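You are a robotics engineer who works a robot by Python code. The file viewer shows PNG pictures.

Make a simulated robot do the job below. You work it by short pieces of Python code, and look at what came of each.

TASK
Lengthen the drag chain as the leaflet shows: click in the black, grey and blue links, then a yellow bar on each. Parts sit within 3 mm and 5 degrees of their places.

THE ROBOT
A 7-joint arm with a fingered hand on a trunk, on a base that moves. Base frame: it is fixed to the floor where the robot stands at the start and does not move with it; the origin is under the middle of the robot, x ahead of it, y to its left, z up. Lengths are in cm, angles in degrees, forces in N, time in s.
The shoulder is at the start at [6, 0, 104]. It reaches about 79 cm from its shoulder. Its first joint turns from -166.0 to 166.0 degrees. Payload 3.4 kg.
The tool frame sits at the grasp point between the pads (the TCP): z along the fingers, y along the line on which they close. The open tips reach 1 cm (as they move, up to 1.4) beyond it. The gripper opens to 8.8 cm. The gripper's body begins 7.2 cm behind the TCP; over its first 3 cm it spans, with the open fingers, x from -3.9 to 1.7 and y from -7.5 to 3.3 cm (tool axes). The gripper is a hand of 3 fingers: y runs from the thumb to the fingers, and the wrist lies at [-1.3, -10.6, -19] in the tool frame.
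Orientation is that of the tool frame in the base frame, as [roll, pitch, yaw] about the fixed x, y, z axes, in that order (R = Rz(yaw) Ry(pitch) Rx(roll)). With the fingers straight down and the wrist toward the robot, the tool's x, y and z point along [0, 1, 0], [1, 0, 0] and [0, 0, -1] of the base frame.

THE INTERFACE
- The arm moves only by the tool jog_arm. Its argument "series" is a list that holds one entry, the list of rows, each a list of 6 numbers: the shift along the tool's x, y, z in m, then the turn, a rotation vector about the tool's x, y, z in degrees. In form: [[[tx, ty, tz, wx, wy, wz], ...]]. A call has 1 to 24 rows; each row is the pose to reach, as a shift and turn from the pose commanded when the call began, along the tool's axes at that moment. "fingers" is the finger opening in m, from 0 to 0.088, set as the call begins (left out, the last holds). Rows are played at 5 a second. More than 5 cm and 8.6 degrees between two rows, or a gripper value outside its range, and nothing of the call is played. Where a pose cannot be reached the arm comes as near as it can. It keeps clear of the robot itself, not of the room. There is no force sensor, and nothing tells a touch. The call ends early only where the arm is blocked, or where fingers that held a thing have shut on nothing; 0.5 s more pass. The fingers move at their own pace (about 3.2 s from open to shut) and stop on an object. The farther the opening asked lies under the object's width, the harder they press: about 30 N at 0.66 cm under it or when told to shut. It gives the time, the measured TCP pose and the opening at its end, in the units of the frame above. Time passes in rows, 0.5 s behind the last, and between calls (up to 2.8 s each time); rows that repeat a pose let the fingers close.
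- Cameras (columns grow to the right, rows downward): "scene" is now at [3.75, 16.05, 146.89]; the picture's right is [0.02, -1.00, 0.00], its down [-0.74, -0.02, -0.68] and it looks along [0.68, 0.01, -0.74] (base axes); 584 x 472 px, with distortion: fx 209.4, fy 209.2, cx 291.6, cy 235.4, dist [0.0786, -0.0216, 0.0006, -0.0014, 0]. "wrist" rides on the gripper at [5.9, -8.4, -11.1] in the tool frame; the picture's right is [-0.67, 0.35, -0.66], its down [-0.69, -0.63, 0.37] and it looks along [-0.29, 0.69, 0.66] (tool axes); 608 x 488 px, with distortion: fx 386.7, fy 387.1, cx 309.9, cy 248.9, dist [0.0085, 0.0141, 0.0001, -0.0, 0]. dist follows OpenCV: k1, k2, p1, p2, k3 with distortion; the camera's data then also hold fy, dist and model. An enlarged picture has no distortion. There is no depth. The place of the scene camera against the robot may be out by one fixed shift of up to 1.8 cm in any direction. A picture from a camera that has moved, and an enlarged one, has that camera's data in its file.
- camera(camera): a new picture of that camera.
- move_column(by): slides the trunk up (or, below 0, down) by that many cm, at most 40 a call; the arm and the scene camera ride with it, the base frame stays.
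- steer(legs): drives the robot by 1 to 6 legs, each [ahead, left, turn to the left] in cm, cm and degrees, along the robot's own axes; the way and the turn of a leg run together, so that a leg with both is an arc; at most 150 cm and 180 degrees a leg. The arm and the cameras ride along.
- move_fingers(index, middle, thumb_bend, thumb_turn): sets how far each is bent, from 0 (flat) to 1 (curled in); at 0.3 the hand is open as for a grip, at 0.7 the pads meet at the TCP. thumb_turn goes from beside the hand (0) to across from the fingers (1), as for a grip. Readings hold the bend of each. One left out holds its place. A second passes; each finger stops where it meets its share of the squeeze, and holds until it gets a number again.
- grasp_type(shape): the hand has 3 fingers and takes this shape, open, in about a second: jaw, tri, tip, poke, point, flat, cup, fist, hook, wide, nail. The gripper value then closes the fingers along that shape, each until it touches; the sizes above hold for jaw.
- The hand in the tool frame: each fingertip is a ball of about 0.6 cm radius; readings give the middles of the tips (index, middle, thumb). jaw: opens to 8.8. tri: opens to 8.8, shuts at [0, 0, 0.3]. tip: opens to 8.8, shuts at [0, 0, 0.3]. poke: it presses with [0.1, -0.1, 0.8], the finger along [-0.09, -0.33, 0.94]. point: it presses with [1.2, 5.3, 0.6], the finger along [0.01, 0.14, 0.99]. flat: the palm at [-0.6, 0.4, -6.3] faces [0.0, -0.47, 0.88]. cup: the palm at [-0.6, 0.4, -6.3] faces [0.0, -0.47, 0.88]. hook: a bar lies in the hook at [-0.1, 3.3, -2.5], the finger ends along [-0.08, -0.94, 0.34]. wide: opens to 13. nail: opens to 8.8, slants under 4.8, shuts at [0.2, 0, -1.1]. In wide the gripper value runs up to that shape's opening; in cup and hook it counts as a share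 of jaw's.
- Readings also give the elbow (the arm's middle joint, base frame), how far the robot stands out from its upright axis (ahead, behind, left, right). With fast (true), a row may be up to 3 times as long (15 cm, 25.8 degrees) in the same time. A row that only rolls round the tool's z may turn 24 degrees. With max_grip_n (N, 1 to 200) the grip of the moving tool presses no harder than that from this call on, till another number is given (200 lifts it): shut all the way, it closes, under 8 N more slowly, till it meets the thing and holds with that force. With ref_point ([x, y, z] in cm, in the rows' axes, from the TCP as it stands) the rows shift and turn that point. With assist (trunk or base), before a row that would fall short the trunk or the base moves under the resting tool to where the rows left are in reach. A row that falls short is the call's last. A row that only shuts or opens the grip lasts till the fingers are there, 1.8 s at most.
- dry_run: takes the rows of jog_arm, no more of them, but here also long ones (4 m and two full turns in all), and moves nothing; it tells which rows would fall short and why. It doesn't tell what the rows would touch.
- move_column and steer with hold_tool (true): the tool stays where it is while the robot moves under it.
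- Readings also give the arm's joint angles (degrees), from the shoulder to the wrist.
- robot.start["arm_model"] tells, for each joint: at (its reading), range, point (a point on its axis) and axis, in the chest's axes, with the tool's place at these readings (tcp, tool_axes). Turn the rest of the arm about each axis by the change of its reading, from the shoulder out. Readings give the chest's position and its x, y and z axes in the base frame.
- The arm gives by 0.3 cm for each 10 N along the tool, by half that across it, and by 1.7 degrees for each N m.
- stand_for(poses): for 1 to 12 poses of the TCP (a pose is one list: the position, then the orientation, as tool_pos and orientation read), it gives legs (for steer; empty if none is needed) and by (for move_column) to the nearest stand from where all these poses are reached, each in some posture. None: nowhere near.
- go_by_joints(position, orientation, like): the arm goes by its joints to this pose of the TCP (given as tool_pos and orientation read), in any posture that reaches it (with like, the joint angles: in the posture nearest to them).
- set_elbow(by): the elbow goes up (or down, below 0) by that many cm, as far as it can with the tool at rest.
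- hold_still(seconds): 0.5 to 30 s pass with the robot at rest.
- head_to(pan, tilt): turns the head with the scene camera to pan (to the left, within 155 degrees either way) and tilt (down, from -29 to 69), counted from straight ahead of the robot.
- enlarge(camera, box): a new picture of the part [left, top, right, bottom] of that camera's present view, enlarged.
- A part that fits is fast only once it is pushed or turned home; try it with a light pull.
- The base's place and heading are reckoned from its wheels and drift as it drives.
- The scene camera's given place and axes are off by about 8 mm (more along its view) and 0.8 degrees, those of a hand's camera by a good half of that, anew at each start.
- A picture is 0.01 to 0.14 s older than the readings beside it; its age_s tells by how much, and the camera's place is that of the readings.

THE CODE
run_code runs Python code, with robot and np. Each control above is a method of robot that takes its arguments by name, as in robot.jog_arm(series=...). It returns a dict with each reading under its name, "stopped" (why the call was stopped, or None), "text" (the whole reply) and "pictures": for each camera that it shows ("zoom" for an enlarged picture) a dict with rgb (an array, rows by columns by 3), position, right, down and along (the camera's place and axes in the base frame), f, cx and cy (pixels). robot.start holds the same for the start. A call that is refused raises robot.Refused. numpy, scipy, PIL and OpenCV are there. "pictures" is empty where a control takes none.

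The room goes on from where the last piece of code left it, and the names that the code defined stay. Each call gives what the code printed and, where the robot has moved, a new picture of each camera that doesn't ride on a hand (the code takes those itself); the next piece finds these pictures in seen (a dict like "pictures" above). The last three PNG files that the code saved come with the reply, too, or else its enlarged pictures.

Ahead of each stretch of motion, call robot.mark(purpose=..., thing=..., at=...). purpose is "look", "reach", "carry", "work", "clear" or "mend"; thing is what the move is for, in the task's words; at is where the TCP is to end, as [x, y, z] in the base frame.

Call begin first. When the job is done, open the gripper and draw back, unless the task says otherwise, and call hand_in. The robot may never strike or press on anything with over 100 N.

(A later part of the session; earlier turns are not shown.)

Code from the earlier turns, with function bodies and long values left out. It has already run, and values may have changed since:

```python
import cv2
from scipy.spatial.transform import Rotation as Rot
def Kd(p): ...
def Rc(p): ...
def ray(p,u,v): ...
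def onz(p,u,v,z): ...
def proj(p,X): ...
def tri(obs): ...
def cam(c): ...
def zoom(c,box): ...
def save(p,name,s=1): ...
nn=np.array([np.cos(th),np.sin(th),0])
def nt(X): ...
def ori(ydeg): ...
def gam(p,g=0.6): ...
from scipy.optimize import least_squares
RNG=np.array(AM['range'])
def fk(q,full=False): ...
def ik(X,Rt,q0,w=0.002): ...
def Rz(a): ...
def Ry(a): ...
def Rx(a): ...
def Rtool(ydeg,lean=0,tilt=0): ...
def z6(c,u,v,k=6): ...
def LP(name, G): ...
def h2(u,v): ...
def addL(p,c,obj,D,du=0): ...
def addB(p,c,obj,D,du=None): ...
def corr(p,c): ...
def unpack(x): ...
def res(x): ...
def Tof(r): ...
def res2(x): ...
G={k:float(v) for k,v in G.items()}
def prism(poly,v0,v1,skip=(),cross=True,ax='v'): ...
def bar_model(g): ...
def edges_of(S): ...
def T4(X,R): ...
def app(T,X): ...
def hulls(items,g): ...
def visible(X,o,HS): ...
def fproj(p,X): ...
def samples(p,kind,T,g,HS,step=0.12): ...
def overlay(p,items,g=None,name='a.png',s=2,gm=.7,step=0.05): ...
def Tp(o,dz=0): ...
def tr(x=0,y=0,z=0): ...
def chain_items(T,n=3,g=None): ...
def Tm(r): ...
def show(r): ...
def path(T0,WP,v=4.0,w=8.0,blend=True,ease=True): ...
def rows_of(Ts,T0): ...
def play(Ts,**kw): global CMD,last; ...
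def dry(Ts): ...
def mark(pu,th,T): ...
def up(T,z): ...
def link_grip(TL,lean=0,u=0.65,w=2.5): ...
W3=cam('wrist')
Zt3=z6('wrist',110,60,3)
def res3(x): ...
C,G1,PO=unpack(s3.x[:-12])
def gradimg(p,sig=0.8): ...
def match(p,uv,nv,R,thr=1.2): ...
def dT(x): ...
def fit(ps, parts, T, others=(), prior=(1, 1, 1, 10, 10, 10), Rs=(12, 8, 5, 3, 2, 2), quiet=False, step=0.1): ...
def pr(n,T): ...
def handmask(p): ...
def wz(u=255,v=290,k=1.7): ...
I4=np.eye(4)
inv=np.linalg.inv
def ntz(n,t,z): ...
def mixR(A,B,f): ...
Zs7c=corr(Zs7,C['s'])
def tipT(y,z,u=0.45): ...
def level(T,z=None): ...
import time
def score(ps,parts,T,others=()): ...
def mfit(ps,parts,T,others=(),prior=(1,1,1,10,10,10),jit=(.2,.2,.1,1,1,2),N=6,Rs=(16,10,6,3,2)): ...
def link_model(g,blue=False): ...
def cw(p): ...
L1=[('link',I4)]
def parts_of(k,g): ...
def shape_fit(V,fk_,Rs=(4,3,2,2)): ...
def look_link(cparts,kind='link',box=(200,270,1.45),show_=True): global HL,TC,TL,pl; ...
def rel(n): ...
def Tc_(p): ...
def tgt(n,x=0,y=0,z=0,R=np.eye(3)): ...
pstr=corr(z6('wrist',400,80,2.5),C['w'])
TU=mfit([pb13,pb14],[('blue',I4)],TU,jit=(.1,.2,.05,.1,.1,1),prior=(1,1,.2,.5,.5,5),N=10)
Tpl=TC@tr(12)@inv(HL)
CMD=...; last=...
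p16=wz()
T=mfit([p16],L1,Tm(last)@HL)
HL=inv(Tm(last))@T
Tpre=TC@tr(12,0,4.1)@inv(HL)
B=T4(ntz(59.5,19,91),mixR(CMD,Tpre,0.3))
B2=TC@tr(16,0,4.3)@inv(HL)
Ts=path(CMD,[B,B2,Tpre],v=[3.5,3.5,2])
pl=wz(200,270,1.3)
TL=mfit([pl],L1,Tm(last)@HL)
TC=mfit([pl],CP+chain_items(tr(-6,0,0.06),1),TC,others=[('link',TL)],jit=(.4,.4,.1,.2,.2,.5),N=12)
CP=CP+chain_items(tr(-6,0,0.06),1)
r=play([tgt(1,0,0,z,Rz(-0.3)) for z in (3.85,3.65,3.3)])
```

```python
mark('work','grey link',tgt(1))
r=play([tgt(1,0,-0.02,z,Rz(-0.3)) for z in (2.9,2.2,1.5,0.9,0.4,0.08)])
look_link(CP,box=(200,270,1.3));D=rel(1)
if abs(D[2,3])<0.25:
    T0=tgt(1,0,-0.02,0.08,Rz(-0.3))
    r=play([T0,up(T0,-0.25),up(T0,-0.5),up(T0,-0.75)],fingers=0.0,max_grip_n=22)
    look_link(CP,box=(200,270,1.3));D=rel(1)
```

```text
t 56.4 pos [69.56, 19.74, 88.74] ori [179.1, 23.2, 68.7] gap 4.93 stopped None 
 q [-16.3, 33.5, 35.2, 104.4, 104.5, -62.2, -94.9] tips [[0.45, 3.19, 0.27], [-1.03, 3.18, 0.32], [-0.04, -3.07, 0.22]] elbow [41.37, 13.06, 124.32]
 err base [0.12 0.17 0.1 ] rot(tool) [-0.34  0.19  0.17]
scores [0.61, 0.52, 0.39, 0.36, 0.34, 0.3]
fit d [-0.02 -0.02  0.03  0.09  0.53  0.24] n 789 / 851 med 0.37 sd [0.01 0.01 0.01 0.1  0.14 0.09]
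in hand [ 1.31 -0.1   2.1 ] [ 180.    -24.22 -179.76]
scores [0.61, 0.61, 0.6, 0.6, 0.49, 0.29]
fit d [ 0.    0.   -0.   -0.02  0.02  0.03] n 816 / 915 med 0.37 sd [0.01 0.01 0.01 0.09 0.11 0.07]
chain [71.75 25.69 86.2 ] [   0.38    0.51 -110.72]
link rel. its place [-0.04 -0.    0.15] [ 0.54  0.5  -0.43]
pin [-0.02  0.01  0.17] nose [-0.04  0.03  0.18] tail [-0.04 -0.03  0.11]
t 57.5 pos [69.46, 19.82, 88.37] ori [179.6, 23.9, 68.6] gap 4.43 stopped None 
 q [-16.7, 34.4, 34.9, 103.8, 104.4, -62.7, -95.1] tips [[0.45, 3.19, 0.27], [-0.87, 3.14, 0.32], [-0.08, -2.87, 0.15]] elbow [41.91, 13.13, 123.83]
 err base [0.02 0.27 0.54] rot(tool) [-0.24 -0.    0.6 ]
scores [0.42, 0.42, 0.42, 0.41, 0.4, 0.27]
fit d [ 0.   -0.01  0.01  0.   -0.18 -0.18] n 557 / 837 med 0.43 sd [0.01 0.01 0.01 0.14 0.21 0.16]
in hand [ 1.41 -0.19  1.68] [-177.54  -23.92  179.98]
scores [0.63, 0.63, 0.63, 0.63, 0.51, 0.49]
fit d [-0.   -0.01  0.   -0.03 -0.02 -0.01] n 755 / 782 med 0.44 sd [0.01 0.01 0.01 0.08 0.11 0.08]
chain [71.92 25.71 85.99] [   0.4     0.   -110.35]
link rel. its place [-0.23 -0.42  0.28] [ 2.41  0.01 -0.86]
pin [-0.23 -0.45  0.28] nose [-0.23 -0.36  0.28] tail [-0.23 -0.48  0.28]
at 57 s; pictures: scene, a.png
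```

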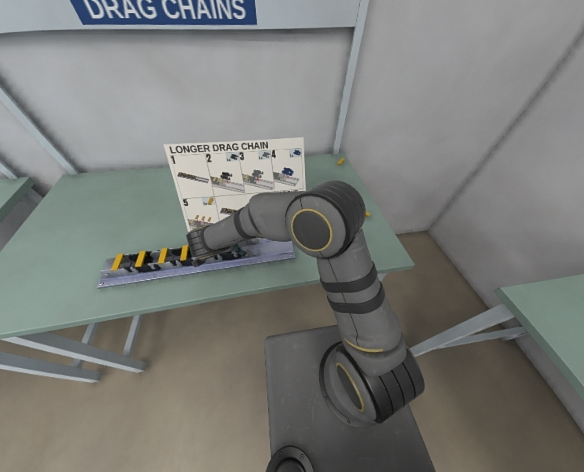

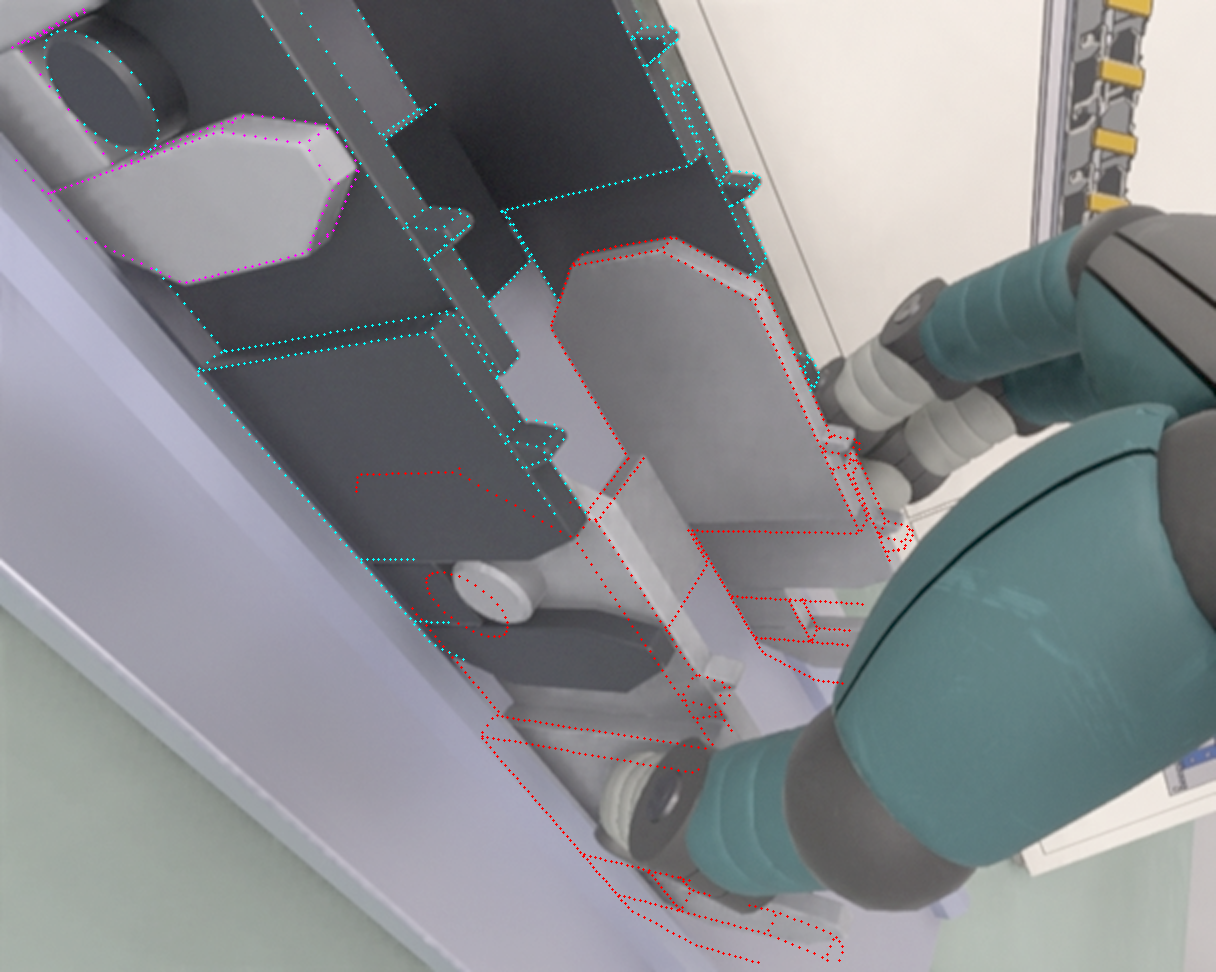

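```python
def look_seated(cparts,A,kind='link',box=(200,270,1.3)):
    global HL,TC,pl,TL
    pl=wz(*box)
    TC=mfit([pl],cparts+[(kind,A)],TC,jit=(.1,.1,.1,.2,.2,.3),prior=(1,1,1,1,1,2),Rs=(10,6,3,2),N=10)
    TL=mfit([pl],[(kind,I4)],TC@A,others=[(k,TC@B) for k,B in cparts],jit=(.05,.05,.1,.5,.5,.5),Rs=(8,5,3,2),N=10);HL=inv(Tm(last))@TL
    TC=fit([pl],cparts,TC,others=[(kind,TL)],Rs=(4,3,2))
    overlay(pl,[(kind,TL)]+[(k,TC@B) for k,B in cparts],gm=.6,step=.1)
look_seated(CP,tr(6));D=rel(1)
r=play([up(T0,-0.2),up(T0,0.2)])
look_seated(CP,tr(6));D=rel(1)
```

```text
scores [0.64, 0.64, 0.64, 0.64, 0.64, 0.64, 0.64, 0.64, 0.64, 0.64]
fit d [-0.01 -0.01  0.    0.    0.01  0.01] n 1635 / 1767 med 0.38 sd [0.01 0.01 0.01 0.06 0.06 0.04]
scores [0.66, 0.66, 0.66, 0.66, 0.66, 0.66, 0.66, 0.66, 0.66, 0.66]
fit d [-0.   -0.    0.    0.    0.01  0.01] n 763 / 852 med 0.35 sd [0.01 0.01 0.01 0.09 0.14 0.08]
fit d [ 0.01  0.01  0.    0.08 -0.16  0.05] n 888 / 918 med 0.4 sd [0.01 0.01 0.01 0.08 0.11 0.07]
link rel. its place [-0.03 -0.02 -0.01] [-0.09  0.28 -0.12]
pin [-0.02 -0.01  0.  ] nose [-0.03 -0.01  0.01] tail [-0.03 -0.03 -0.03]
t 58.1 pos [69.63, 19.74, 88.55] ori [-179.8, 23.8, 69.5] gap 4.37 stopped None 
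 q [-16.1, 33.8, 35.3, 103.9, 105.2, -62.4, -96.4] tips [[0.61, 3.1, 0.27], [-0.87, 3.14, 0.32], [0.02, -3.06, 0.33]] elbow [41.69, 13.37, 124.16]
 err base [ 0.19  0.19 -0.23] rot(tool) [-0.    0.1  -0.23]
scores [0.65, 0.65, 0.65, 0.65, 0.65, 0.65, 0.65, 0.65, 0.65, 0.51]
fit d [-0.   -0.    0.    0.    0.    0.01] n 1644 / 1781 med 0.37 sd [0.01 0.01 0.01 0.06 0.06 0.04]
scores [0.65, 0.65, 0.65, 0.65, 0.65, 0.65, 0.65, 0.65, 0.65, 0.65]
fit d [-0.    0.   -0.    0.02  0.01 -0.01] n 777 / 866 med 0.36 sd [0.01 0.01 0.01 0.09 0.14 0.08]
fit d [ 0.    0.   -0.    0.02 -0.08  0.05] n 884 / 914 med 0.4 sd [0.01 0.01 0.01 0.08 0.11 0.07]
link rel. its place [-0.02 -0.02  0.  ] [ 0.    0.18 -0.14]
pin [-0.02 -0.01  0.01] nose [-0.02 -0.01  0.01] tail [-0.02 -0.03 -0.01]
at 58 s; pictures: scene, a.png
```

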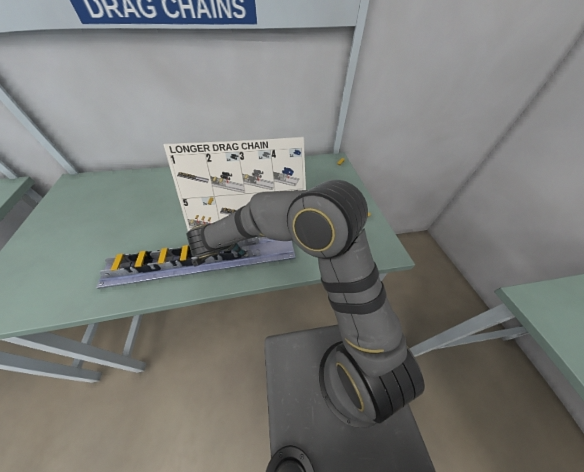

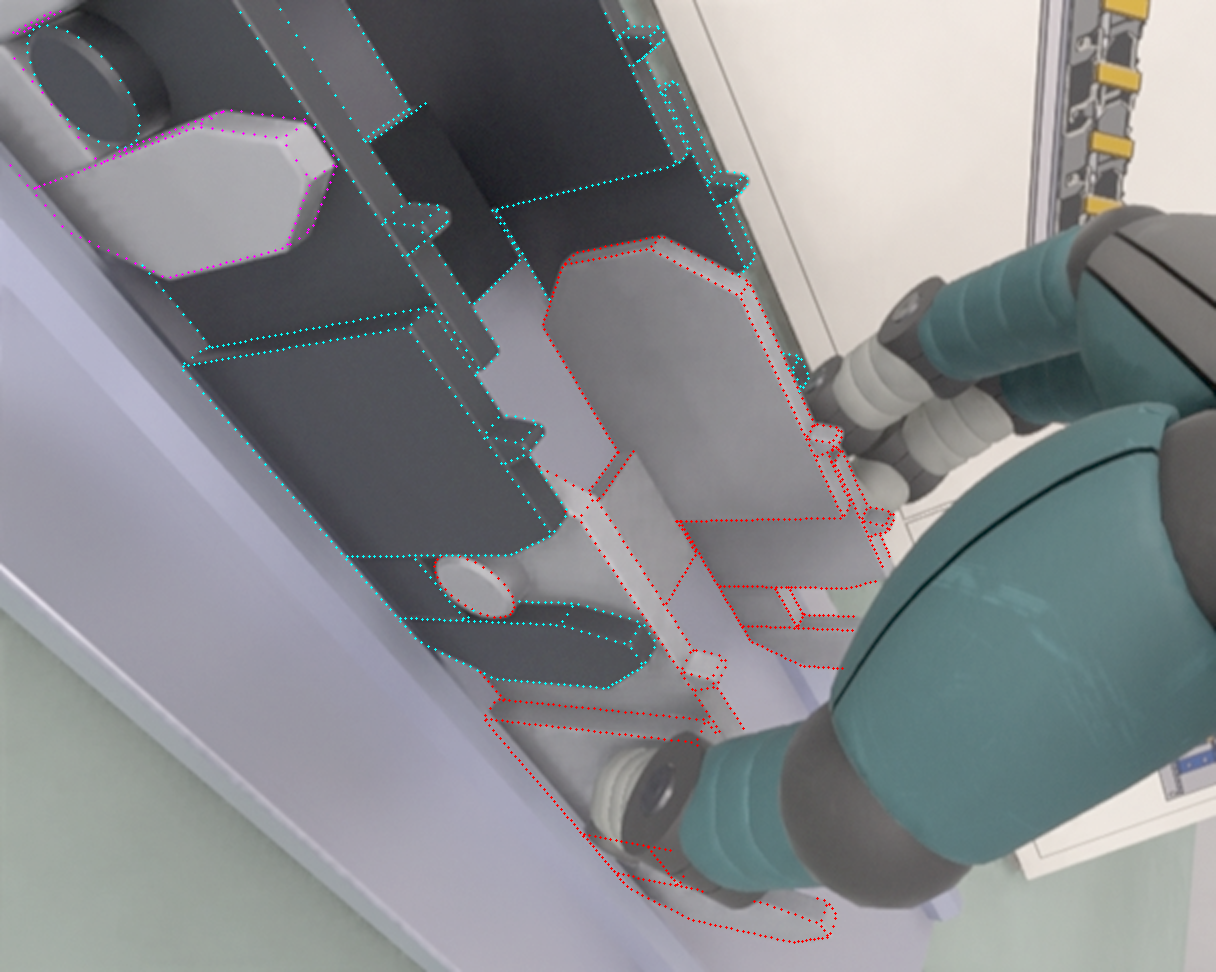

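```python
TCg=level(TC@tr(6));Trel=T0.copy()
def chestT(r): 
    U,_,Vt=np.linalg.svd(np.array(r['chest axes']).T);return T4(r['chest position'],U@Vt)
q=np.array(last['joint angles']);x,R,pts=fk(q,True);Tf_=chestT(last)@T4(x,R);pr('fk',Tf_);pr('read',Tm(last));print(app(chestT(last),pts),last['elbow'])
print(app(inv(T4(x,R)),pts))
def spheres(q,Tch,gap=7.2):
    x,R,p=fk(q,True);S=[]
    for f in np.linspace(0,1,6): S.append([*(p[1]*(1-f)+p[3]*f),5.0 if f<1 else 6.5])
    for f in np.linspace(0,1,9)[:-1]: S.append([*(p[4]*(1-f)+p[5]*f),4.3-1.0*f])
    S.append([*((p[3]+p[4])/2),4.8]);S.append([*p[5],4.3]);T=T4(x,R);h=gap/2+.6
    HP=[[-1.3,-8.5,-16.2,3.6],[-1.3,-6.4,-13.4,4.0],[-1.0,-4.6,-11,3.6],[-0.8,-2.2,-9.5,2.8],[-0.8,0.5,-8,2.5],[0.9,2.4,-6.6,1.2],[-1.4,2.6,-6.6,1.2],
        [0.8,2.4+.5*h,-3.6,1.0],[-1.3,2.6+.55*h,-3.6,1.0],[.5,h,.3,.6],[-.9,h,.3,.6],[0,-h,.25,.65],[0.3,-1.2-.75*h,-1.9,1.0],[0.3,-2.4-.45*h,-4.2,1.3],[0.3,-2.5-.2*h,-6.5,1.9],[6.0,-9.6,-12.7,2.6],[3.5,-8,-13.5,1.3]]
    for a in HP: S.append([*app(T,np.array(a[:3])),a[3]])
    S=np.array(S);S[:,:3]=app(Tch,S[:,:3]);return S
def draw_sph(p,S,name):
    im=cv2.resize(gam(p),None,fx=2,fy=2,interpolation=cv2.INTER_CUBIC)
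    for s_ in S:
        d=s_[:3]-p['position'];L=np.linalg.norm(d);d/=L;a=np.cross(d,[0,0,1]);a/=np.linalg.norm(a);b=np.cross(d,a)
        P=s_[:3]+s_[3]*(np.outer(np.cos(np.linspace(0,6.3,40)),a)+np.outer(np.sin(np.linspace(0,6.3,40)),b))
        cv2.polylines(im,[np.round(fproj(p,P)*2).astype(np.int32)],True,(255,0,0),1)
    save(im,name)
Za=corr(z6('scene',250,220,3),C['s'])
draw_sph(Za,spheres(q,chestT(last),5),'a.png')
Tch7=T4([28.47,7.1,103.91],Rz(-20.8))
draw_sph(Zs7c,spheres([-38.2,-12.3,-36.0,139.9,42.3,36.6,-89.4],Tch7,4),'b.png')
save(gam(pstr),'c.png',1.5)
```

```text
fk [69.55 19.57 88.64] [-179.66   23.79   69.41]
read [69.63 19.74 88.55] [-179.8   23.8   69.5]
[[ 24.86  12.76  88.7 ]
 [ 24.88  12.77 104.05]
 [ 29.22  12.38 110.54]
 [ 41.82  13.24 124.11]
 [ 49.95  18.57 120.12]
 [ 62.05  29.36 106.58]
 [ 65.16  25.77 101.44]] [41.69, 13.37, 124.16]
[[-20.24 -39.39   9.09]
 [-26.41 -39.46  -4.96]
 [-27.97 -35.3  -11.39]
 [-28.65 -23.89 -25.99]
 [-19.86 -18.15 -25.54]
 [ -1.26 -10.59 -18.98]
 [ -1.27  -6.37 -13.39]]
at 58 s; pictures: a.png, b.png, c.png
```

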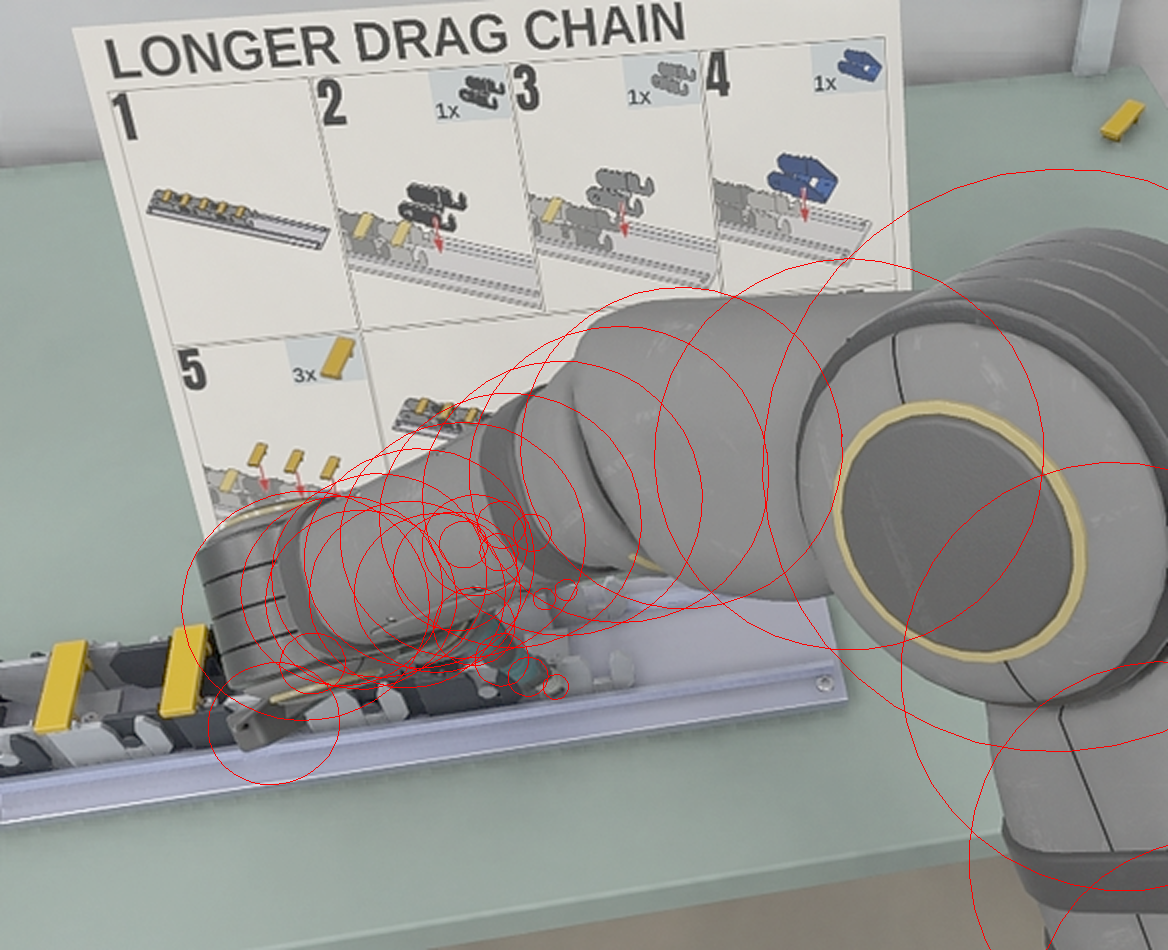

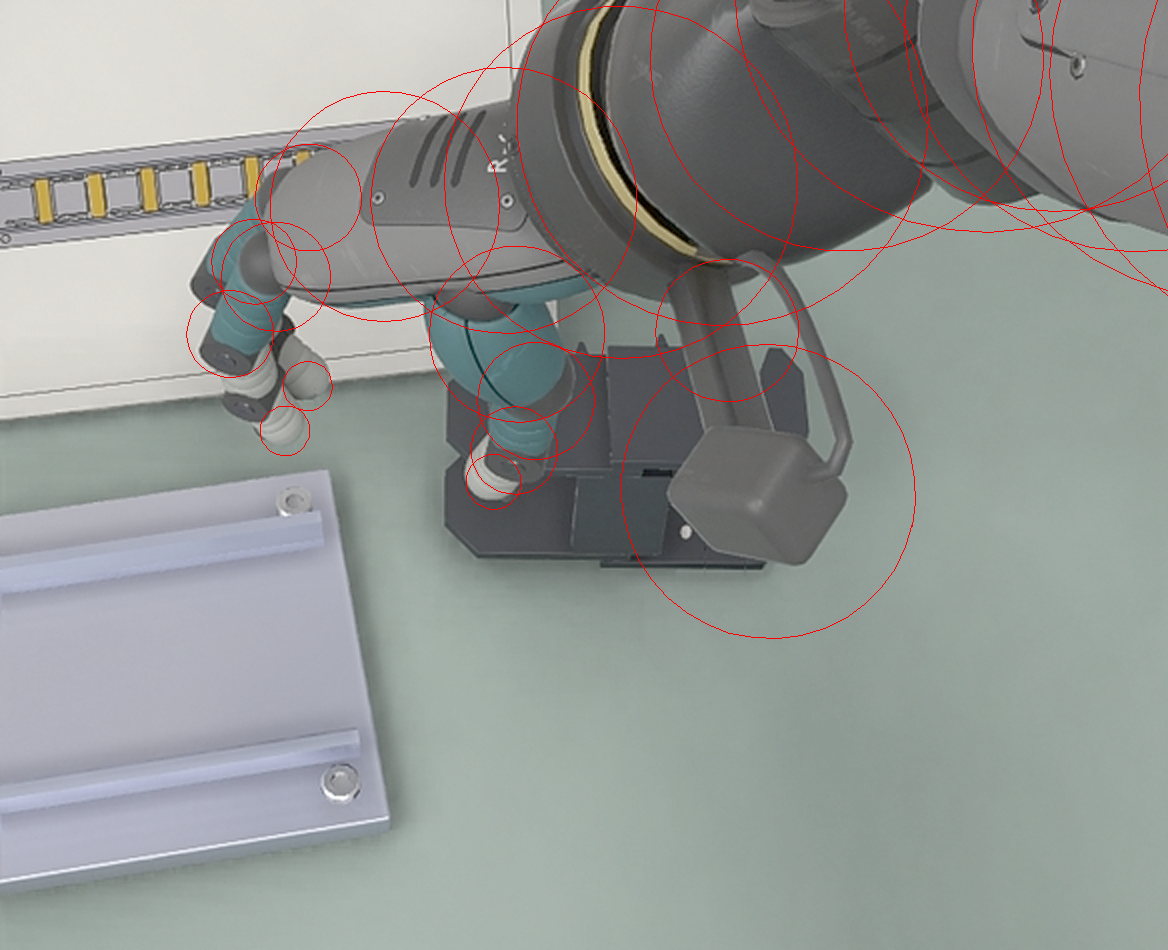

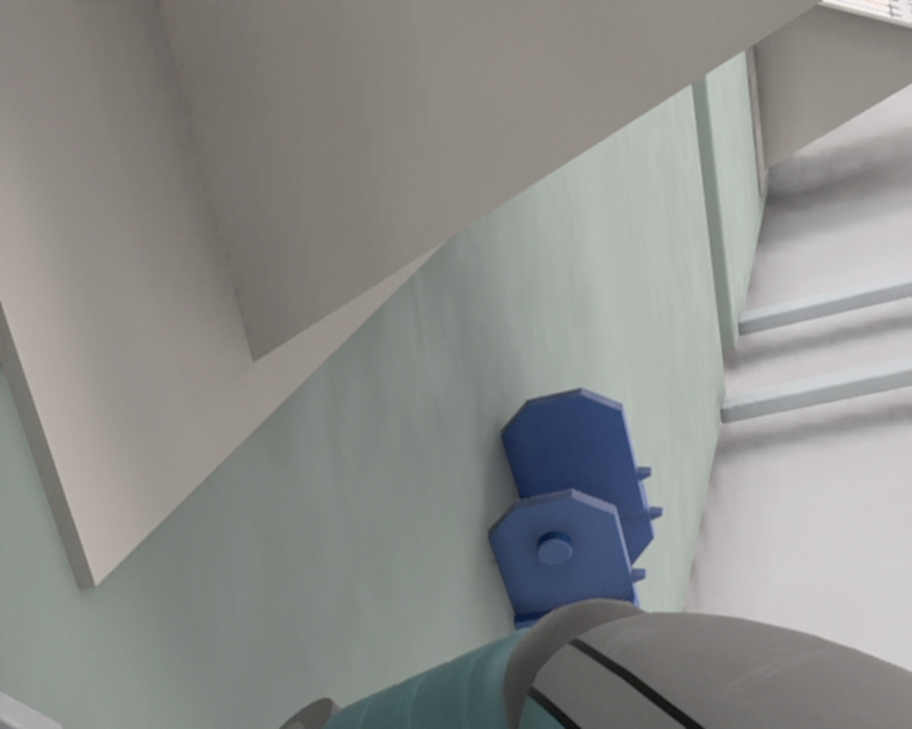

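```python
from scipy.optimize import minimize
TN=T4([0,0,0],Rz(-20.6));TNi=inv(TN)   # table axes -> base frame
def spheres(q,Tch,gap=7.2):
    x,R,p=fk(q,True);S=[]
    for f in np.linspace(0.4,1,4): S.append([*(p[1]*(1-f)+p[3]*f),5.0 if f<1 else 6.3])
    for f in np.linspace(0,1,11)[:-1]: S.append([*(p[4]*(1-f)+p[5]*f),4.3 if f<.15 else 3.5])
    S.append([*((p[3]+p[4])/2),4.5]);S.append([*p[5],4.2]);T=T4(x,R);h=gap/2+.6
    HP=np.array([[-1.3,-8.5,-16.2,3.5],[-1.3,-6.4,-13.4,3.9],[-1.0,-4.6,-11,3.2],[-0.8,-2.2,-9.5,2.6],[-0.8,0.5,-8,2.4],[0.9,2.4,-6.6,1.2],[-1.4,2.6,-6.6,1.2],
        [0.8,2.4+.5*h,-3.6,1.0],[-1.3,2.6+.55*h,-3.6,1.0],[.5,h,.3,.6],[-.9,h,.3,.6],[0,-h,.25,.65],[0.3,-1.2-.75*h,-1.9,1.0],[0.3,-2.4-.45*h,-4.2,1.3],[0.3,-2.5-.2*h,-6.5,1.9],[5.9,-9.3,-12.4,2.1],[3.5,-8,-13.5,1.3]])
    S=np.vstack([S,np.c_[app(T,HP[:,:3]),HP[:,3]]]);S[:,:3]=app(Tch,S[:,:3]);return S
def dbox(P,lo,hi):
    d=np.maximum(np.array(lo)-P,P-np.array(hi));return np.linalg.norm(np.maximum(d,0),axis=1)+np.minimum(d.max(1),0)
TLF=T4([66.9,20.3,85.3],Rz(-1.0))   # leaflet frame in table axes
def clear(S,tab=True):
    P=S[:,:3];Q=app(inv(TLF),P);B=Q@Ry(30)
    d=[dbox(B,[0,0,0],[0.7,42.8,30.5]),dbox(Q,[0,0,0],[18.9,42.8,.4]),dbox((Q-[18,0,0])@Ry(-14),[-6,8.5,0],[0,34.3,21]),dbox(P,[55.3,38,85],[61.3,85,90.3]),dbox(P,[109,-9,85],[114,-4,170]),dbox(P,[116,-200,0],[130,200,200])]
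    if tab: d.append(dbox(P,[45,-10.4,81],[113.5,124,85.3])+np.where(S[:,3]<1.5,3,0))
    return np.array(d)-S[:,3]
PL=np.array([[17.5,-10.5,0],[17.5,19.5,0],[-11,-10.5,0],[-11,19.5,0]])
TUn=TNi@level(TU,85.3)
def solve(grip,g0,gb,q0,b0,nmax=43.7,q4min=28,zb=(92,111.7),gap=7.2,hb=(-60,60)):
    def parts(x): return x[:7],T4([x[7],x[8],x[9]],Rz(x[10])),x[12:]
    def eq(x):
        q,Tch,g=parts(x);D=inv(grip(g))@Tch@T4(*fk(q));return np.r_[D[:3,3],20*Rot.from_matrix(D[:3,:3]).as_rotvec()]
    def ine(x):
        q,Tch,g=parts(x);return np.r_[clear(spheres(q,Tch,gap)).min(0)-x[11],nmax-app(Tch,PL)[:,0]]
    bd=[(a+6,b-6) for a,b in RNG];bd[3]=(q4min,140);bd+=[(0,60),(20,93),zb,hb,(-20,6)]+gb
    s=minimize(lambda x:-x[11],np.r_[q0,b0,0,g0],method='SLSQP',bounds=bd,constraints=[dict(type='eq',fun=eq),dict(type='ineq',fun=ine)],options=dict(maxiter=150))
    return s.x,np.abs(eq(s.x)).max()
def gripU(g,v=0,u=.8,w=2.2): return TUn@T4([u,v,w],Rz(g[2])@Rx(-g[1])@Rtool(-90,g[0]))
pr('test',gripU([20,20,0]));print(app(gripU([20,20,0]),np.array([-1.3,-10.6,-19])))
t0=time.time()
for nmax,zb in ((43.7,(92,111.7)),(52,(111.6,111.7))):
  for tilt,v in ((0,0),(10,0),(20,0),(30,0),(25,2.5),(40,2.5)):
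    x,e=solve(lambda g:gripU(g,v),[20,tilt,0],[(-20,60),(tilt,tilt+.01),(-.01,.01)],[10,80,0,30,70,50,0],[25,80,105,0],nmax,zb=zb,gap=7.2 if v==0 else 3)
    print(nmax,tilt,v,'e',round(e,2),'q',x[:7].round(0),'base',x[7:11].round(1),'clear',x[11].round(1),'g',x[12:].round(0),round(time.time()-t0))
```

```text
test [97.66 47.65 87.5 ] [158.83 -18.75  30.58]
[ 84.24  59.17 100.23]
43.7 0 0 e 0.0 q [-17.  86. -61.  50.  58.  25.  56.] base [ 24.   58.7 111.7   0.9] clear -2.9 g [30.  0. -0.] 2
43.7 10 0 e 0.03 q [-43.  89. -65.  50.  20.  36. 104.] base [ 26.2  39.  111.7   0. ] clear -2.8 g [27. 10.  0.] 4
43.7 20 0 e 0.0 q [ -1.  45.  -2.  75.  95. -34. -43.] base [26.2 57.6 95.3 -0. ] clear -2.8 g [30. 20. -0.] 5
43.7 30 0 e 0.0 q [-10.  94. -95.  37.  42.  42.  66.] base [ 26.2  73.3 100.2  -0. ] clear 2.2 g [ 4. 30. -0.] 7
43.7 25 2.5 e 0.0 q [ -7.  92. -94.  33.  45.  48.  61.] base [ 26.2  75.7 100.3  -0. ] clear 3.3 g [ 1. 25. -0.] 8
43.7 40 2.5 e 0.0 q [ -1.  77. -32.  50. 100. -33. -44.] base [ 25.9  78.9 105.   -0.3] clear 3.0 g [11. 40. -0.] 10
52 0 0 e 0.0 q [-17.  69. -37.  62.  -4.  41.  98.] base [ 32.1  39.1 111.7  18.4] clear -2.8 g [14.  0.  0.] 11
52 10 0 e 0.01 q [ 36.  82. -53.  55.  64.  14.  24.] base [ 30.6  73.6 111.7  36.9] clear -3.0 g [23. 10.  0.] 13
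52 20 0 e 0.0 q [-17. 110. -99.  66.  90.  35.  31.] base [ 34.5  78.5 111.6  -0. ] clear 2.9 g [ 5. 20. -0.] 14
52 30 0 e 0.0 q [-14.  82. -54.  73. 105. -11. -22.] base [ 34.3  78.1 111.6  -0.2] clear 2.2 g [11. 30. -0.] 16
52 25 2.5 e 0.0 q [-19.  98. -78.  73.  88.  14.  17.] base [ 34.5  82.2 111.6  -0. ] clear 3.4 g [10. 25. -0.] 17
52 40 2.5 e 0.0 q [ 19.  88. -24.  40.  66. -26. -20.] base [ 31.4  93.  111.7  -2.2] clear 3.0 g [14. 40. -0.] 18
at 58 s; pictures: none, as the robot has not moved
```

```python
SOL={}
for nmax,zb in ((43.7,(92,111.7)),(52,(111.6,111.7))):
  for v in (0,2.5):
    q0=[-10,94,-95,37,42,42,66];b0=[26.2,76,101 if nmax<50 else 111.65,0];l0=4
    for tilt in (30,25,20,15,10,5,0):
        x,e=solve(lambda g:gripU(g,v),[l0,tilt,0],[(-30,60),(tilt,tilt+.01),(-.01,.01)],q0,b0,nmax,q4min=24,zb=zb,gap=7.2 if v==0 else 3)
        SOL[nmax,v,tilt]=x;q0=x[:7];b0=x[7:11];l0=x[12]
        S=spheres(x[:7],T4(x[7:10],Rz(x[10])));c=clear(S)
        print(nmax,v,tilt,'e',round(e,2),'q',x[:7].round(0),'base',x[7:11].round(1),'clear',x[11].round(1),'g',x[12:].round(0),'wrist',S[15,:3].round(0))
        if x[11]<-1.5: break
```

```text
43.7 0 30 e 0.0 q [ -9.  94. -95.  36.  42.  42.  66.] base [ 26.2  73.7 100.1  -0. ] clear 2.2 g [ 4. 30. -0.] wrist [88. 64. 99.]
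43.7 0 25 e 0.0 q [  -7.   92. -102.   35.   59.   46.   56.] base [26.2 73.7 97.8 -0. ] clear 1.1 g [ 6. 25. -0.] wrist [ 88.  62. 100.]
43.7 0 20 e 0.0 q [  -7.   92. -103.   37.   67.   48.   51.] base [26.2 72.7 98.5 -0. ] clear -0.3 g [ 9. 20. -0.] wrist [ 87.  61. 101.]
43.7 0 15 e 0.0 q [ -7.  91. -99.  37.  70.  48.  49.] base [ 26.2  72.  100.2  -0. ] clear -1.8 g [11. 15. -0.] wrist [ 87.  59. 102.]
43.7 2.5 30 e 0.0 q [-10.  96. -95.  37.  41.  41.  67.] base [ 25.8  76.5 102.2  -0.2] clear 3.3 g [ 3. 30.  0.] wrist [87. 66. 99.]
43.7 2.5 25 e 0.0 q [ -7.  92. -94.  33.  45.  48.  61.] base [ 26.2  75.7 100.3  -0. ] clear 3.3 g [ 1. 25. -0.] wrist [ 88.  65. 100.]
43.7 2.5 20 e 0.0 q [  -7.   92. -106.   33.   64.   54.   54.] base [26.2 74.  98.8 -0. ] clear 1.9 g [ 3. 20. -0.] wrist [ 88.  64. 102.]
43.7 2.5 15 e 0.0 q [  -7.   92. -108.   32.   71.   58.   52.] base [26.2 72.2 99.8 -0. ] clear 0.3 g [ 4. 15. -0.] wrist [ 88.  63. 103.]
43.7 2.5 10 e 0.0 q [  -7.   93. -114.   32.   82.   62.   50.] base [ 26.2  70.2 100.1  -0. ] clear -1.2 g [ 6. 10. -0.] wrist [ 88.  61. 104.]
43.7 2.5 5 e 0.0 q [  -7.   92. -109.   35.   85.   62.   47.] base [ 26.2  69.9 101.   -0. ] clear -2.5 g [10.  5. -0.] wrist [ 88.  59. 105.]
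52 0 30 e 0.0 q [ -9. 106. -96.  39.  41.  37.  74.] base [ 29.9  77.3 111.6  -1. ] clear 2.2 g [-0. 30. -0.] wrist [89. 64. 99.]
52 0 25 e 0.0 q [ -9. 103. -92.  37.  43.  39.  69.] base [ 29.8  76.1 111.7  -1.3] clear 2.5 g [-0. 25. -0.] wrist [ 90.  63. 100.]
52 0 20 e 0.0 q [ -7. 100. -88.  39.  43.  43.  57.] base [ 33.7  79.7 111.6  -2.4] clear 2.9 g [-9. 20.  0.] wrist [ 93.  63. 102.]
52 0 15 e 0.0 q [ -6.  98. -85.  40.  44.  48.  52.] base [ 34.5  77.9 111.6   0. ] clear 3.2 g [-11.  15.   0.] wrist [ 94.  62. 103.]
52 0 10 e 0.0 q [ -8. 102. -99.  43.  68.  53.  42.] base [ 34.5  76.  111.6   0. ] clear 2.6 g [-8. 10.  0.] wrist [ 94.  61. 104.]
52 0 5 e 0.0 q [  -7.  103. -106.   39.   75.   63.   42.] base [ 34.5  72.6 111.6  -0. ] clear 1.1 g [-11.   5.   0.] wrist [ 95.  60. 105.]
52 0 0 e 0.0 q [  -7.  101. -104.   42.   81.   63.   37.] base [ 34.5  72.1 111.6  -0. ] clear -0.3 g [-6.  0.  0.] wrist [ 94.  58. 107.]
52 2.5 30 e 0.0 q [ -9. 107. -96.  39.  41.  37.  74.] base [ 28.8  78.8 111.7  -0.4] clear 3.3 g [-0. 30. -0.] wrist [88. 67. 99.]
52 2.5 25 e 0.0 q [ -9. 103. -92.  37.  43.  39.  70.] base [ 27.9  76.8 111.6  -0.7] clear 3.4 g [ 1. 25. -0.] wrist [ 88.  65. 100.]
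52 2.5 20 e 0.0 q [ -7. 101. -89.  40.  42.  45.  56.] base [ 33.9  82.3 111.6  -1.9] clear 3.6 g [-12.  20.   0.] wrist [ 93.  66. 102.]
52 2.5 15 e 0.0 q [ -7.  98. -86.  39.  44.  48.  52.] base [ 33.5  80.5 111.6  -2.2] clear 3.8 g [-11.  15.  -0.] wrist [ 93.  65. 103.]
52 2.5 10 e 0.0 q [ -6.  96. -83.  40.  45.  52.  47.] base [ 34.5  78.9 111.6   0. ] clear 3.9 g [-13.  10.   0.] wrist [ 94.  64. 104.]
52 2.5 5 e 0.0 q [  -7.  101. -101.   40.   69.   62.   41.] base [ 34.5  75.9 111.6  -0. ] clear 3.4 g [-13.   5.   0.] wrist [ 95.  62. 105.]
52 2.5 0 e 0.0 q [  -7.  100. -100.   43.   75.   63.   36.] base [ 34.5  75.2 111.6  -0. ] clear 1.8 g [-9.  0.  0.] wrist [ 94.  60. 106.]
at 58 s; pictures: none, as the robot has not moved
```

```python
def elbow_sw(q):
    x,R,p=fk(q,True);a=p[5]-p[1];a/=np.linalg.norm(a);e=p[3]-p[1];e-=a*(e@a);l=np.cross([0,0,1],a);l/=np.linalg.norm(l);return np.degrees(np.arctan2(e@l,e@np.cross(a,l)))
def ik_sw(T,q0,sw):
    def f(q):
        D=inv(T)@T4(*fk(q));return np.r_[D[:3,3],20*Rot.from_matrix(D[:3,:3]).as_rotvec(),.02*(elbow_sw(q)-sw)]
    lo=RNG[:,0].copy();lo[3]=16
    s=least_squares(f,np.clip(q0,lo+.1,RNG[:,1]-.1),bounds=(lo,RNG[:,1]));return s.x,np.linalg.norm(s.fun[:6])
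for tilt,lean in ((30,0),(30,6),(30,12),(35,6),(35,12)):
  for b in ([26,78,101],[26,84,101],[25,80,101]):
    Tch=T4(b,np.eye(3));out=[]
    for sw in (-20,0,45,90):
        q,e=ik_sw(inv(Tch)@gripU([lean,tilt,0],2.5,1.8,2.3),[0,75,-sw,38,90-sw/2,20,0],sw)
        c=clear(spheres(q,Tch,3),False);out.append((round(float(c.min()),1),int(c.min(0).argmin()),int(c.min(1).argmin())))
    print(tilt,lean,b,'e',round(e,2),'q4',q[3].round(0),out)
S17=corr(cam('scene'),C['s'])
Ze=corr(zoom('scene',[0,260,400,360]),C['s']);save(Ze,'a.png',2)
for uv in [(1,338),(100,321),(200,303.5),(300,286),(411,266)]: print(nt(onz(S17,*uv,85.3)))
print(nt(onz(S17,266,337,88.7)),nt(onz(S17,372,321,88.7)))
```

```text
30 0 [26, 78, 101] e 0.38 q4 16.0 [(2.1, 9, 0), (2.6, 9, 0), (3.5, 9, 0), (3.4, 3, 3)]
30 0 [26, 84, 101] e 1.49 q4 16.0 [(3.0, 10, 0), (3.3, 10, 0), (3.6, 3, 3), (3.2, 3, 3)]
30 0 [25, 80, 101] e 1.43 q4 16.0 [(2.3, 10, 0), (2.6, 10, 0), (3.4, 10, 0), (3.3, 3, 3)]
30 6 [26, 78, 101] e 0.0 q4 36.0 [(0.8, 9, 0), (1.6, 10, 0), (3.3, 10, 0), (3.3, 3, 3)]
30 6 [26, 84, 101] e 0.42 q4 16.0 [(2.1, 10, 0), (2.5, 10, 0), (3.3, 10, 0), (3.2, 3, 3)]
30 6 [25, 80, 101] e 0.31 q4 16.0 [(1.5, 10, 0), (1.9, 10, 0), (2.7, 10, 0), (3.1, 10, 0)]
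30 12 [26, 78, 101] e 0.0 q4 48.0 [(-0.6, 10, 0), (0.5, 10, 0), (2.4, 11, 0), (3.1, 3, 3)]
30 12 [26, 84, 101] e 0.0 q4 32.0 [(0.7, 10, 0), (1.3, 11, 0), (2.5, 11, 0), (3.1, 3, 3)]
30 12 [25, 80, 101] e 0.0 q4 35.0 [(0.0, 10, 0), (0.8, 10, 0), (2.2, 11, 0), (3.0, 11, 0)]
35 6 [26, 78, 101] e 0.0 q4 40.0 [(1.3, 9, 0), (2.3, 10, 0), (4.3, 10, 0), (2.5, 3, 3)]
35 6 [26, 84, 101] e 0.04 q4 16.0 [(3.0, 10, 0), (3.1, 3, 3), (2.9, 3, 3), (2.5, 3, 3)]
35 6 [25, 80, 101] e 0.0 q4 19.0 [(2.3, 9, 0), (2.7, 10, 0), (3.4, 3, 3), (2.5, 3, 3)]
35 12 [26, 78, 101] e 0.0 q4 50.0 [(0.0, 10, 0), (1.1, 10, 0), (3.3, 11, 0), (2.4, 3, 3)]
35 12 [26, 84, 101] e 0.0 q4 37.0 [(1.2, 10, 0), (2.0, 10, 0), (3.5, 11, 0), (2.4, 3, 3)]
35 12 [25, 80, 101] e 0.0 q4 39.0 [(0.6, 10, 0), (1.5, 10, 0), (3.1, 11, 0), (2.4, 3, 3)]
[ 43.19 102.91  85.3 ]
[43.21 81.26 85.3 ]
[43.13 56.69 85.3 ]
[43.31 27.7  85.3 ]
[44.4  -8.97 85.3 ]
[30.18 38.95 88.7 ] [29.42 11.85 88.7 ]
at 58 s; pictures: a.png
```

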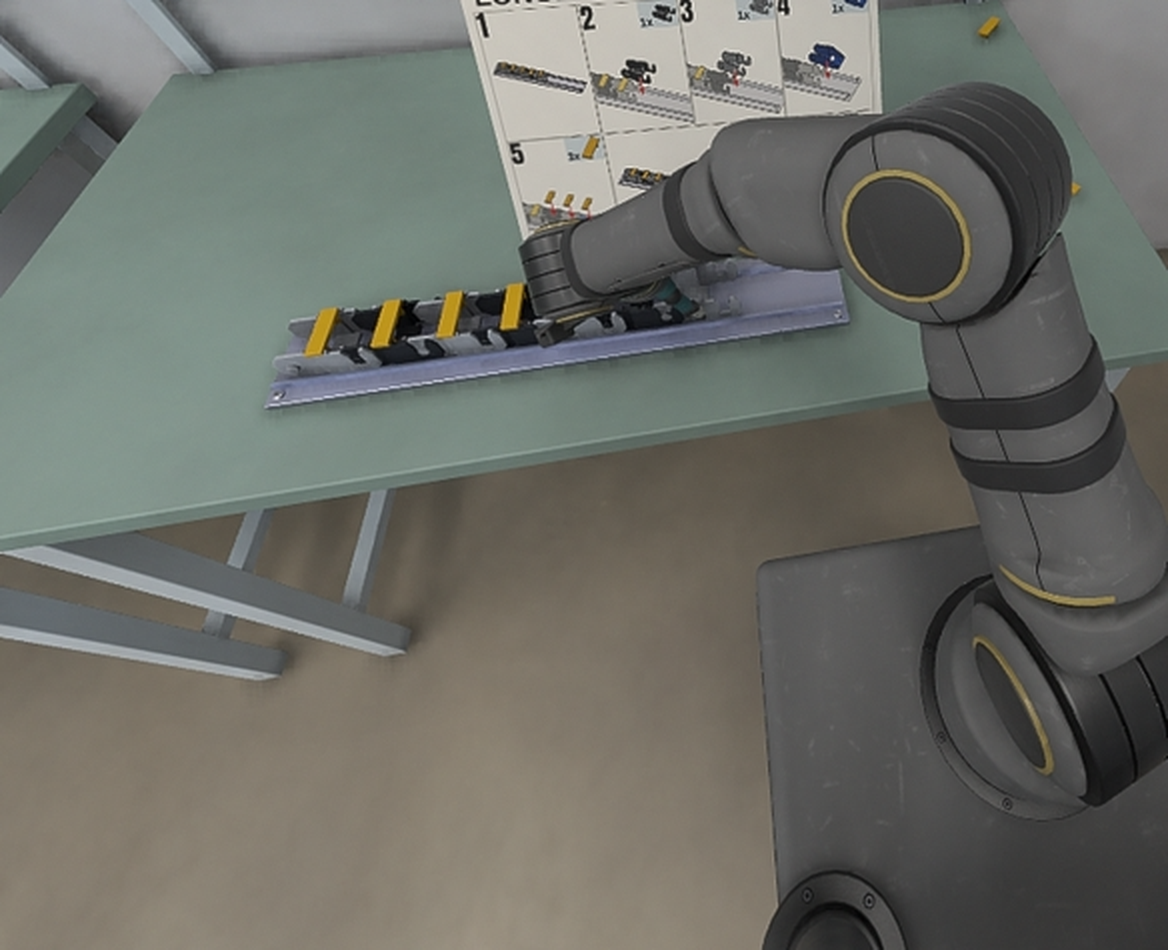

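```python
Wc3=corr(W3,C['w']);Zt3c=corr(Zt3,C['w'])
for uv in [(2,27),(360,36),(890,44)]: print(nt(onz(Wc3,*h2(*uv),85.2)))
g=Ze['rgb'].astype(float).mean(2)
for x,y0 in [(5,270),(150,245),(300,218),(440,194)]:
    col=g[y0-8:y0+8,x-1:x+2].mean(1);k=np.argmin(np.diff(col));print(x,y0-8+k+.5,nt(onz(Ze,x,y0-8+k+.5,85.2)))
print('chain n',nt(TCg[:3,3]),'robot',last['robot x, y, heading'],nt(np.array(last['chest position'])))
print('rail corner',nt(onz(Ze,*h2(265,405),86.1)),nt(onz(Ze,*h2(849,320),86.1)),nt(onz(Wc3,*h2(428,211),86.1)))
Tch=T4([25.5,78,104],np.eye(3))
Tgb=gripU([7,33,0],2.5,1.8,2.3)
q=np.array([0,75,-45,38,60,20,0.])
for d in ([0,0,0],[0,1,3.2],[-1.5,6,4],[-4,14,5],[-8,24,6],[-14,30,8]):
    for sw in (0,45,80):
        q,e=ik_sw(inv(Tch)@tr(*d)@Tgb,q,sw);c=clear(spheres(q,Tch,3.2),False)
        print(d,sw,q.round(0),round(e,2),c.min().round(1),c.min(0).argmin(),c.min(1).argmin())
```

```text
[44.86 17.36 85.2 ]
[44.65 31.29 85.2 ]
[ 43.97 120.58  85.2 ]
5 276.5 [ 42.69 102.23  85.2 ]
150 244.5 [44.35 79.79 85.2 ]
300 220.5 [44.4  53.22 85.2 ]
440 197.5 [44.59 25.79 85.2 ]
chain n [58.15 43.36 86.12] robot [19.55, 14.84, -21.3] [ 12.71  20.8  104.02]
rail corner [53.28 85.29 86.1 ] [53.42 27.4  86.1 ] [53.51 27.55 86.1 ]
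[0, 0, 0] 0 [ 12.  79.   0.  33. -83.  45. 108.] 0.0 1.8 10 0
[0, 0, 0] 45 [ -1.  84. -45.  33. -32.  36.  98.] 0.0 3.4 10 0
[0, 0, 0] 80 [ -6.  93. -78.  33.  14.  34.  83.] 0.0 4.2 11 0
[0, 1, 3.2] 0 [ 11.  73.   0.  38. -82.  46. 106.] 0.0 2.4 11 0
[0, 1, 3.2] 45 [ -4.  79. -46.  38. -31.  36.  95.] 0.0 3.8 11 0
[0, 1, 3.2] 80 [ -9.  90. -79.  38.  18.  34.  78.] 0.0 4.5 12 0
[-1.5, 6, 4] 0 [  6.  63.   0.  54. -86.  50. 116.] 0.0 6.6 11 0
[-1.5, 6, 4] 45 [-16.  72. -48.  54. -35.  34. 103.] 0.0 7.1 17 0
[-1.5, 6, 4] 80 [-23.  87. -80.  54.  19.  32.  76.] 0.0 7.1 17 0
[-4, 14, 5] 0 [ -3.  54.  -0.  68. -86.  57. 123.] 0.0 8.3 27 1
[-4, 14, 5] 45 [-31.  66. -51.  68. -37.  37. 108.] 0.0 8.3 27 1
[-4, 14, 5] 80 [-39.  85. -81.  68.  18.  34.  78.] 0.0 8.3 27 1
[-8, 24, 6] 0 [-15.  48.  -0.  78. -82.  67. 128.] 0.0 12.6 26 1
[-8, 24, 6] 45 [-48.  62. -53.  78. -35.  45. 112.] 0.0 12.6 26 1
[-8, 24, 6] 80 [-57.  84. -82.  78.  15.  41.  83.] 0.0 12.6 26 1
[-14, 30, 8] 0 [-24.  38.  -0.  91. -78.  74. 133.] 0.0 15.2 24 0
[-14, 30, 8] 45 [-65.  56. -59.  91. -34.  50. 114.] 0.0 15.2 24 0
[-14, 30, 8] 80 [-74.  81. -85.  91.  14.  46.  84.] 0.0 15.2 24 0
at 58 s; pictures: none, as the robot has not moved
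```

```python
mark('clear','grey link',up(Trel,10))
r=play([Trel,Trel,up(Trel,1.5),up(Trel,4.5),up(Trel,8),up(Trel,10)],fingers=0.072,max_grip_n=8)
def leg_to(n,t,head):
    x,y,h=last['robot x, y, heading'];d=ntz(n,t,0)[:2]-[x,y];a=head-h
    l=(Rz(-h-a/2)[:2,:2]@d)/np.sinc(np.radians(a/2)/np.pi);return [float(l[0]),float(l[1]),float(a)]
def drive(legs,**kw):
    global last,CMD
    r=robot.steer(legs=legs,**kw);last=r;CMD=Tm(r);show(r);print(r['robot x, y, heading'],nt(np.r_[r['robot x, y, heading'][:2],0]),nt(np.array(r['chest position'])));return r
mark('reach','blue link',TN@Tgb)
r=drive([leg_to(24.3,78,-20.2)])
S18=corr(cam('scene'),C['s']);save(S18,'s.png',2)
```

```text
t 59.8 pos [69.39, 19.73, 98.5] ori [-179.9, 23.7, 69.4] gap 7.33 stopped None 
 q [-11.7, 23.1, 40.7, 98.5, 116.7, -68.1, -111.8] tips [[0.51, 4.21, 0.3], [-0.92, 4.22, 0.33], [-0.04, -4.3, 0.31]] elbow [37.88, 12.89, 126.59]
 err base [-0.05  0.18 -0.08] rot(tool) [-0.06  0.2  -0.13]
t 63.1 pos [99.53, 69.71, 98.69] ori [-179.9, 23.7, 70.6] gap 7.31 stopped None 
 q [-11.7, 23.0, 40.7, 98.5, 116.7, -68.2, -111.8] tips [[0.51, 4.21, 0.3], [-0.92, 4.22, 0.33], [-0.04, -4.3, 0.31]] elbow [67.43, 62.4, 127.17]
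[49.18, 63.79, -19.9] [23.59 77.01  0.  ] [ 23.51  77.12 104.11]
at 63 s; pictures: scene, s.png
```

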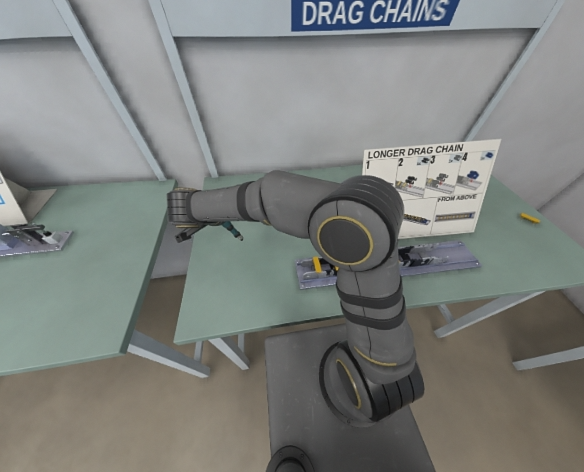

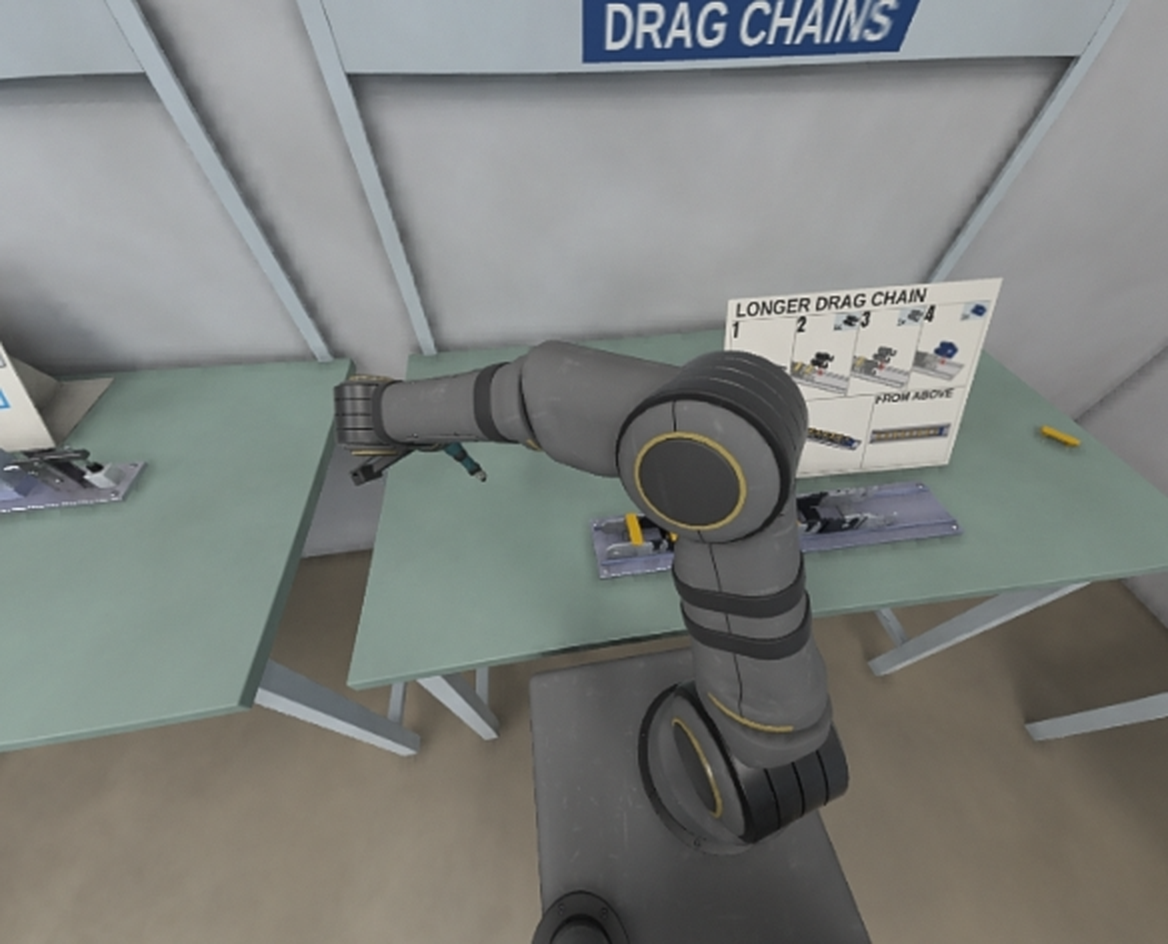

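```python
Za=corr(z6('scene',305,295),C['s']);Zb=corr(z6('scene',440,250),C['s']);Zc=corr(z6('scene',385,165),C['s'])
save(Za,'a.png',2);save(Zc,'c.png',1)
T=mfit([Zb],[('link',I4),('link',tr(-6))],TCg,jit=(.6,.6,0,0,0,.5),prior=(2,2,.02,.1,.1,3),N=25);pr('grey seat now',T);pr('before',TCg);print(nt(T[:3,3])-nt(TCg[:3,3]))
overlay(Zb,[('link',T),('link',T@tr(-6))],name='b.png',step=.12)
```

```text
scores [0.71, 0.71, 0.71, 0.71, 0.71, 0.71, 0.71, 0.71, 0.68, 0.39, 0.39, 0.39, 0.38, 0.38, 0.36, 0.35, 0.33, 0.31, 0.28, 0.26, 0.25, 0.25, 0.24, 0.2, 0.13]
fit d [-0.   -0.    0.    0.06  0.03 -0.01] n 1958 / 2115 med 0.26 sd [0.02 0.01 0.02 0.08 0.08 0.05]
grey seat now [69.33 19.77 86.12] [   0.09    0.04 -110.85]
before [69.69 20.13 86.12] [   0.     0.  -110.5]
[-0.2  -0.46  0.01]
at 63 s; pictures: a.png, c.png, b.png
```

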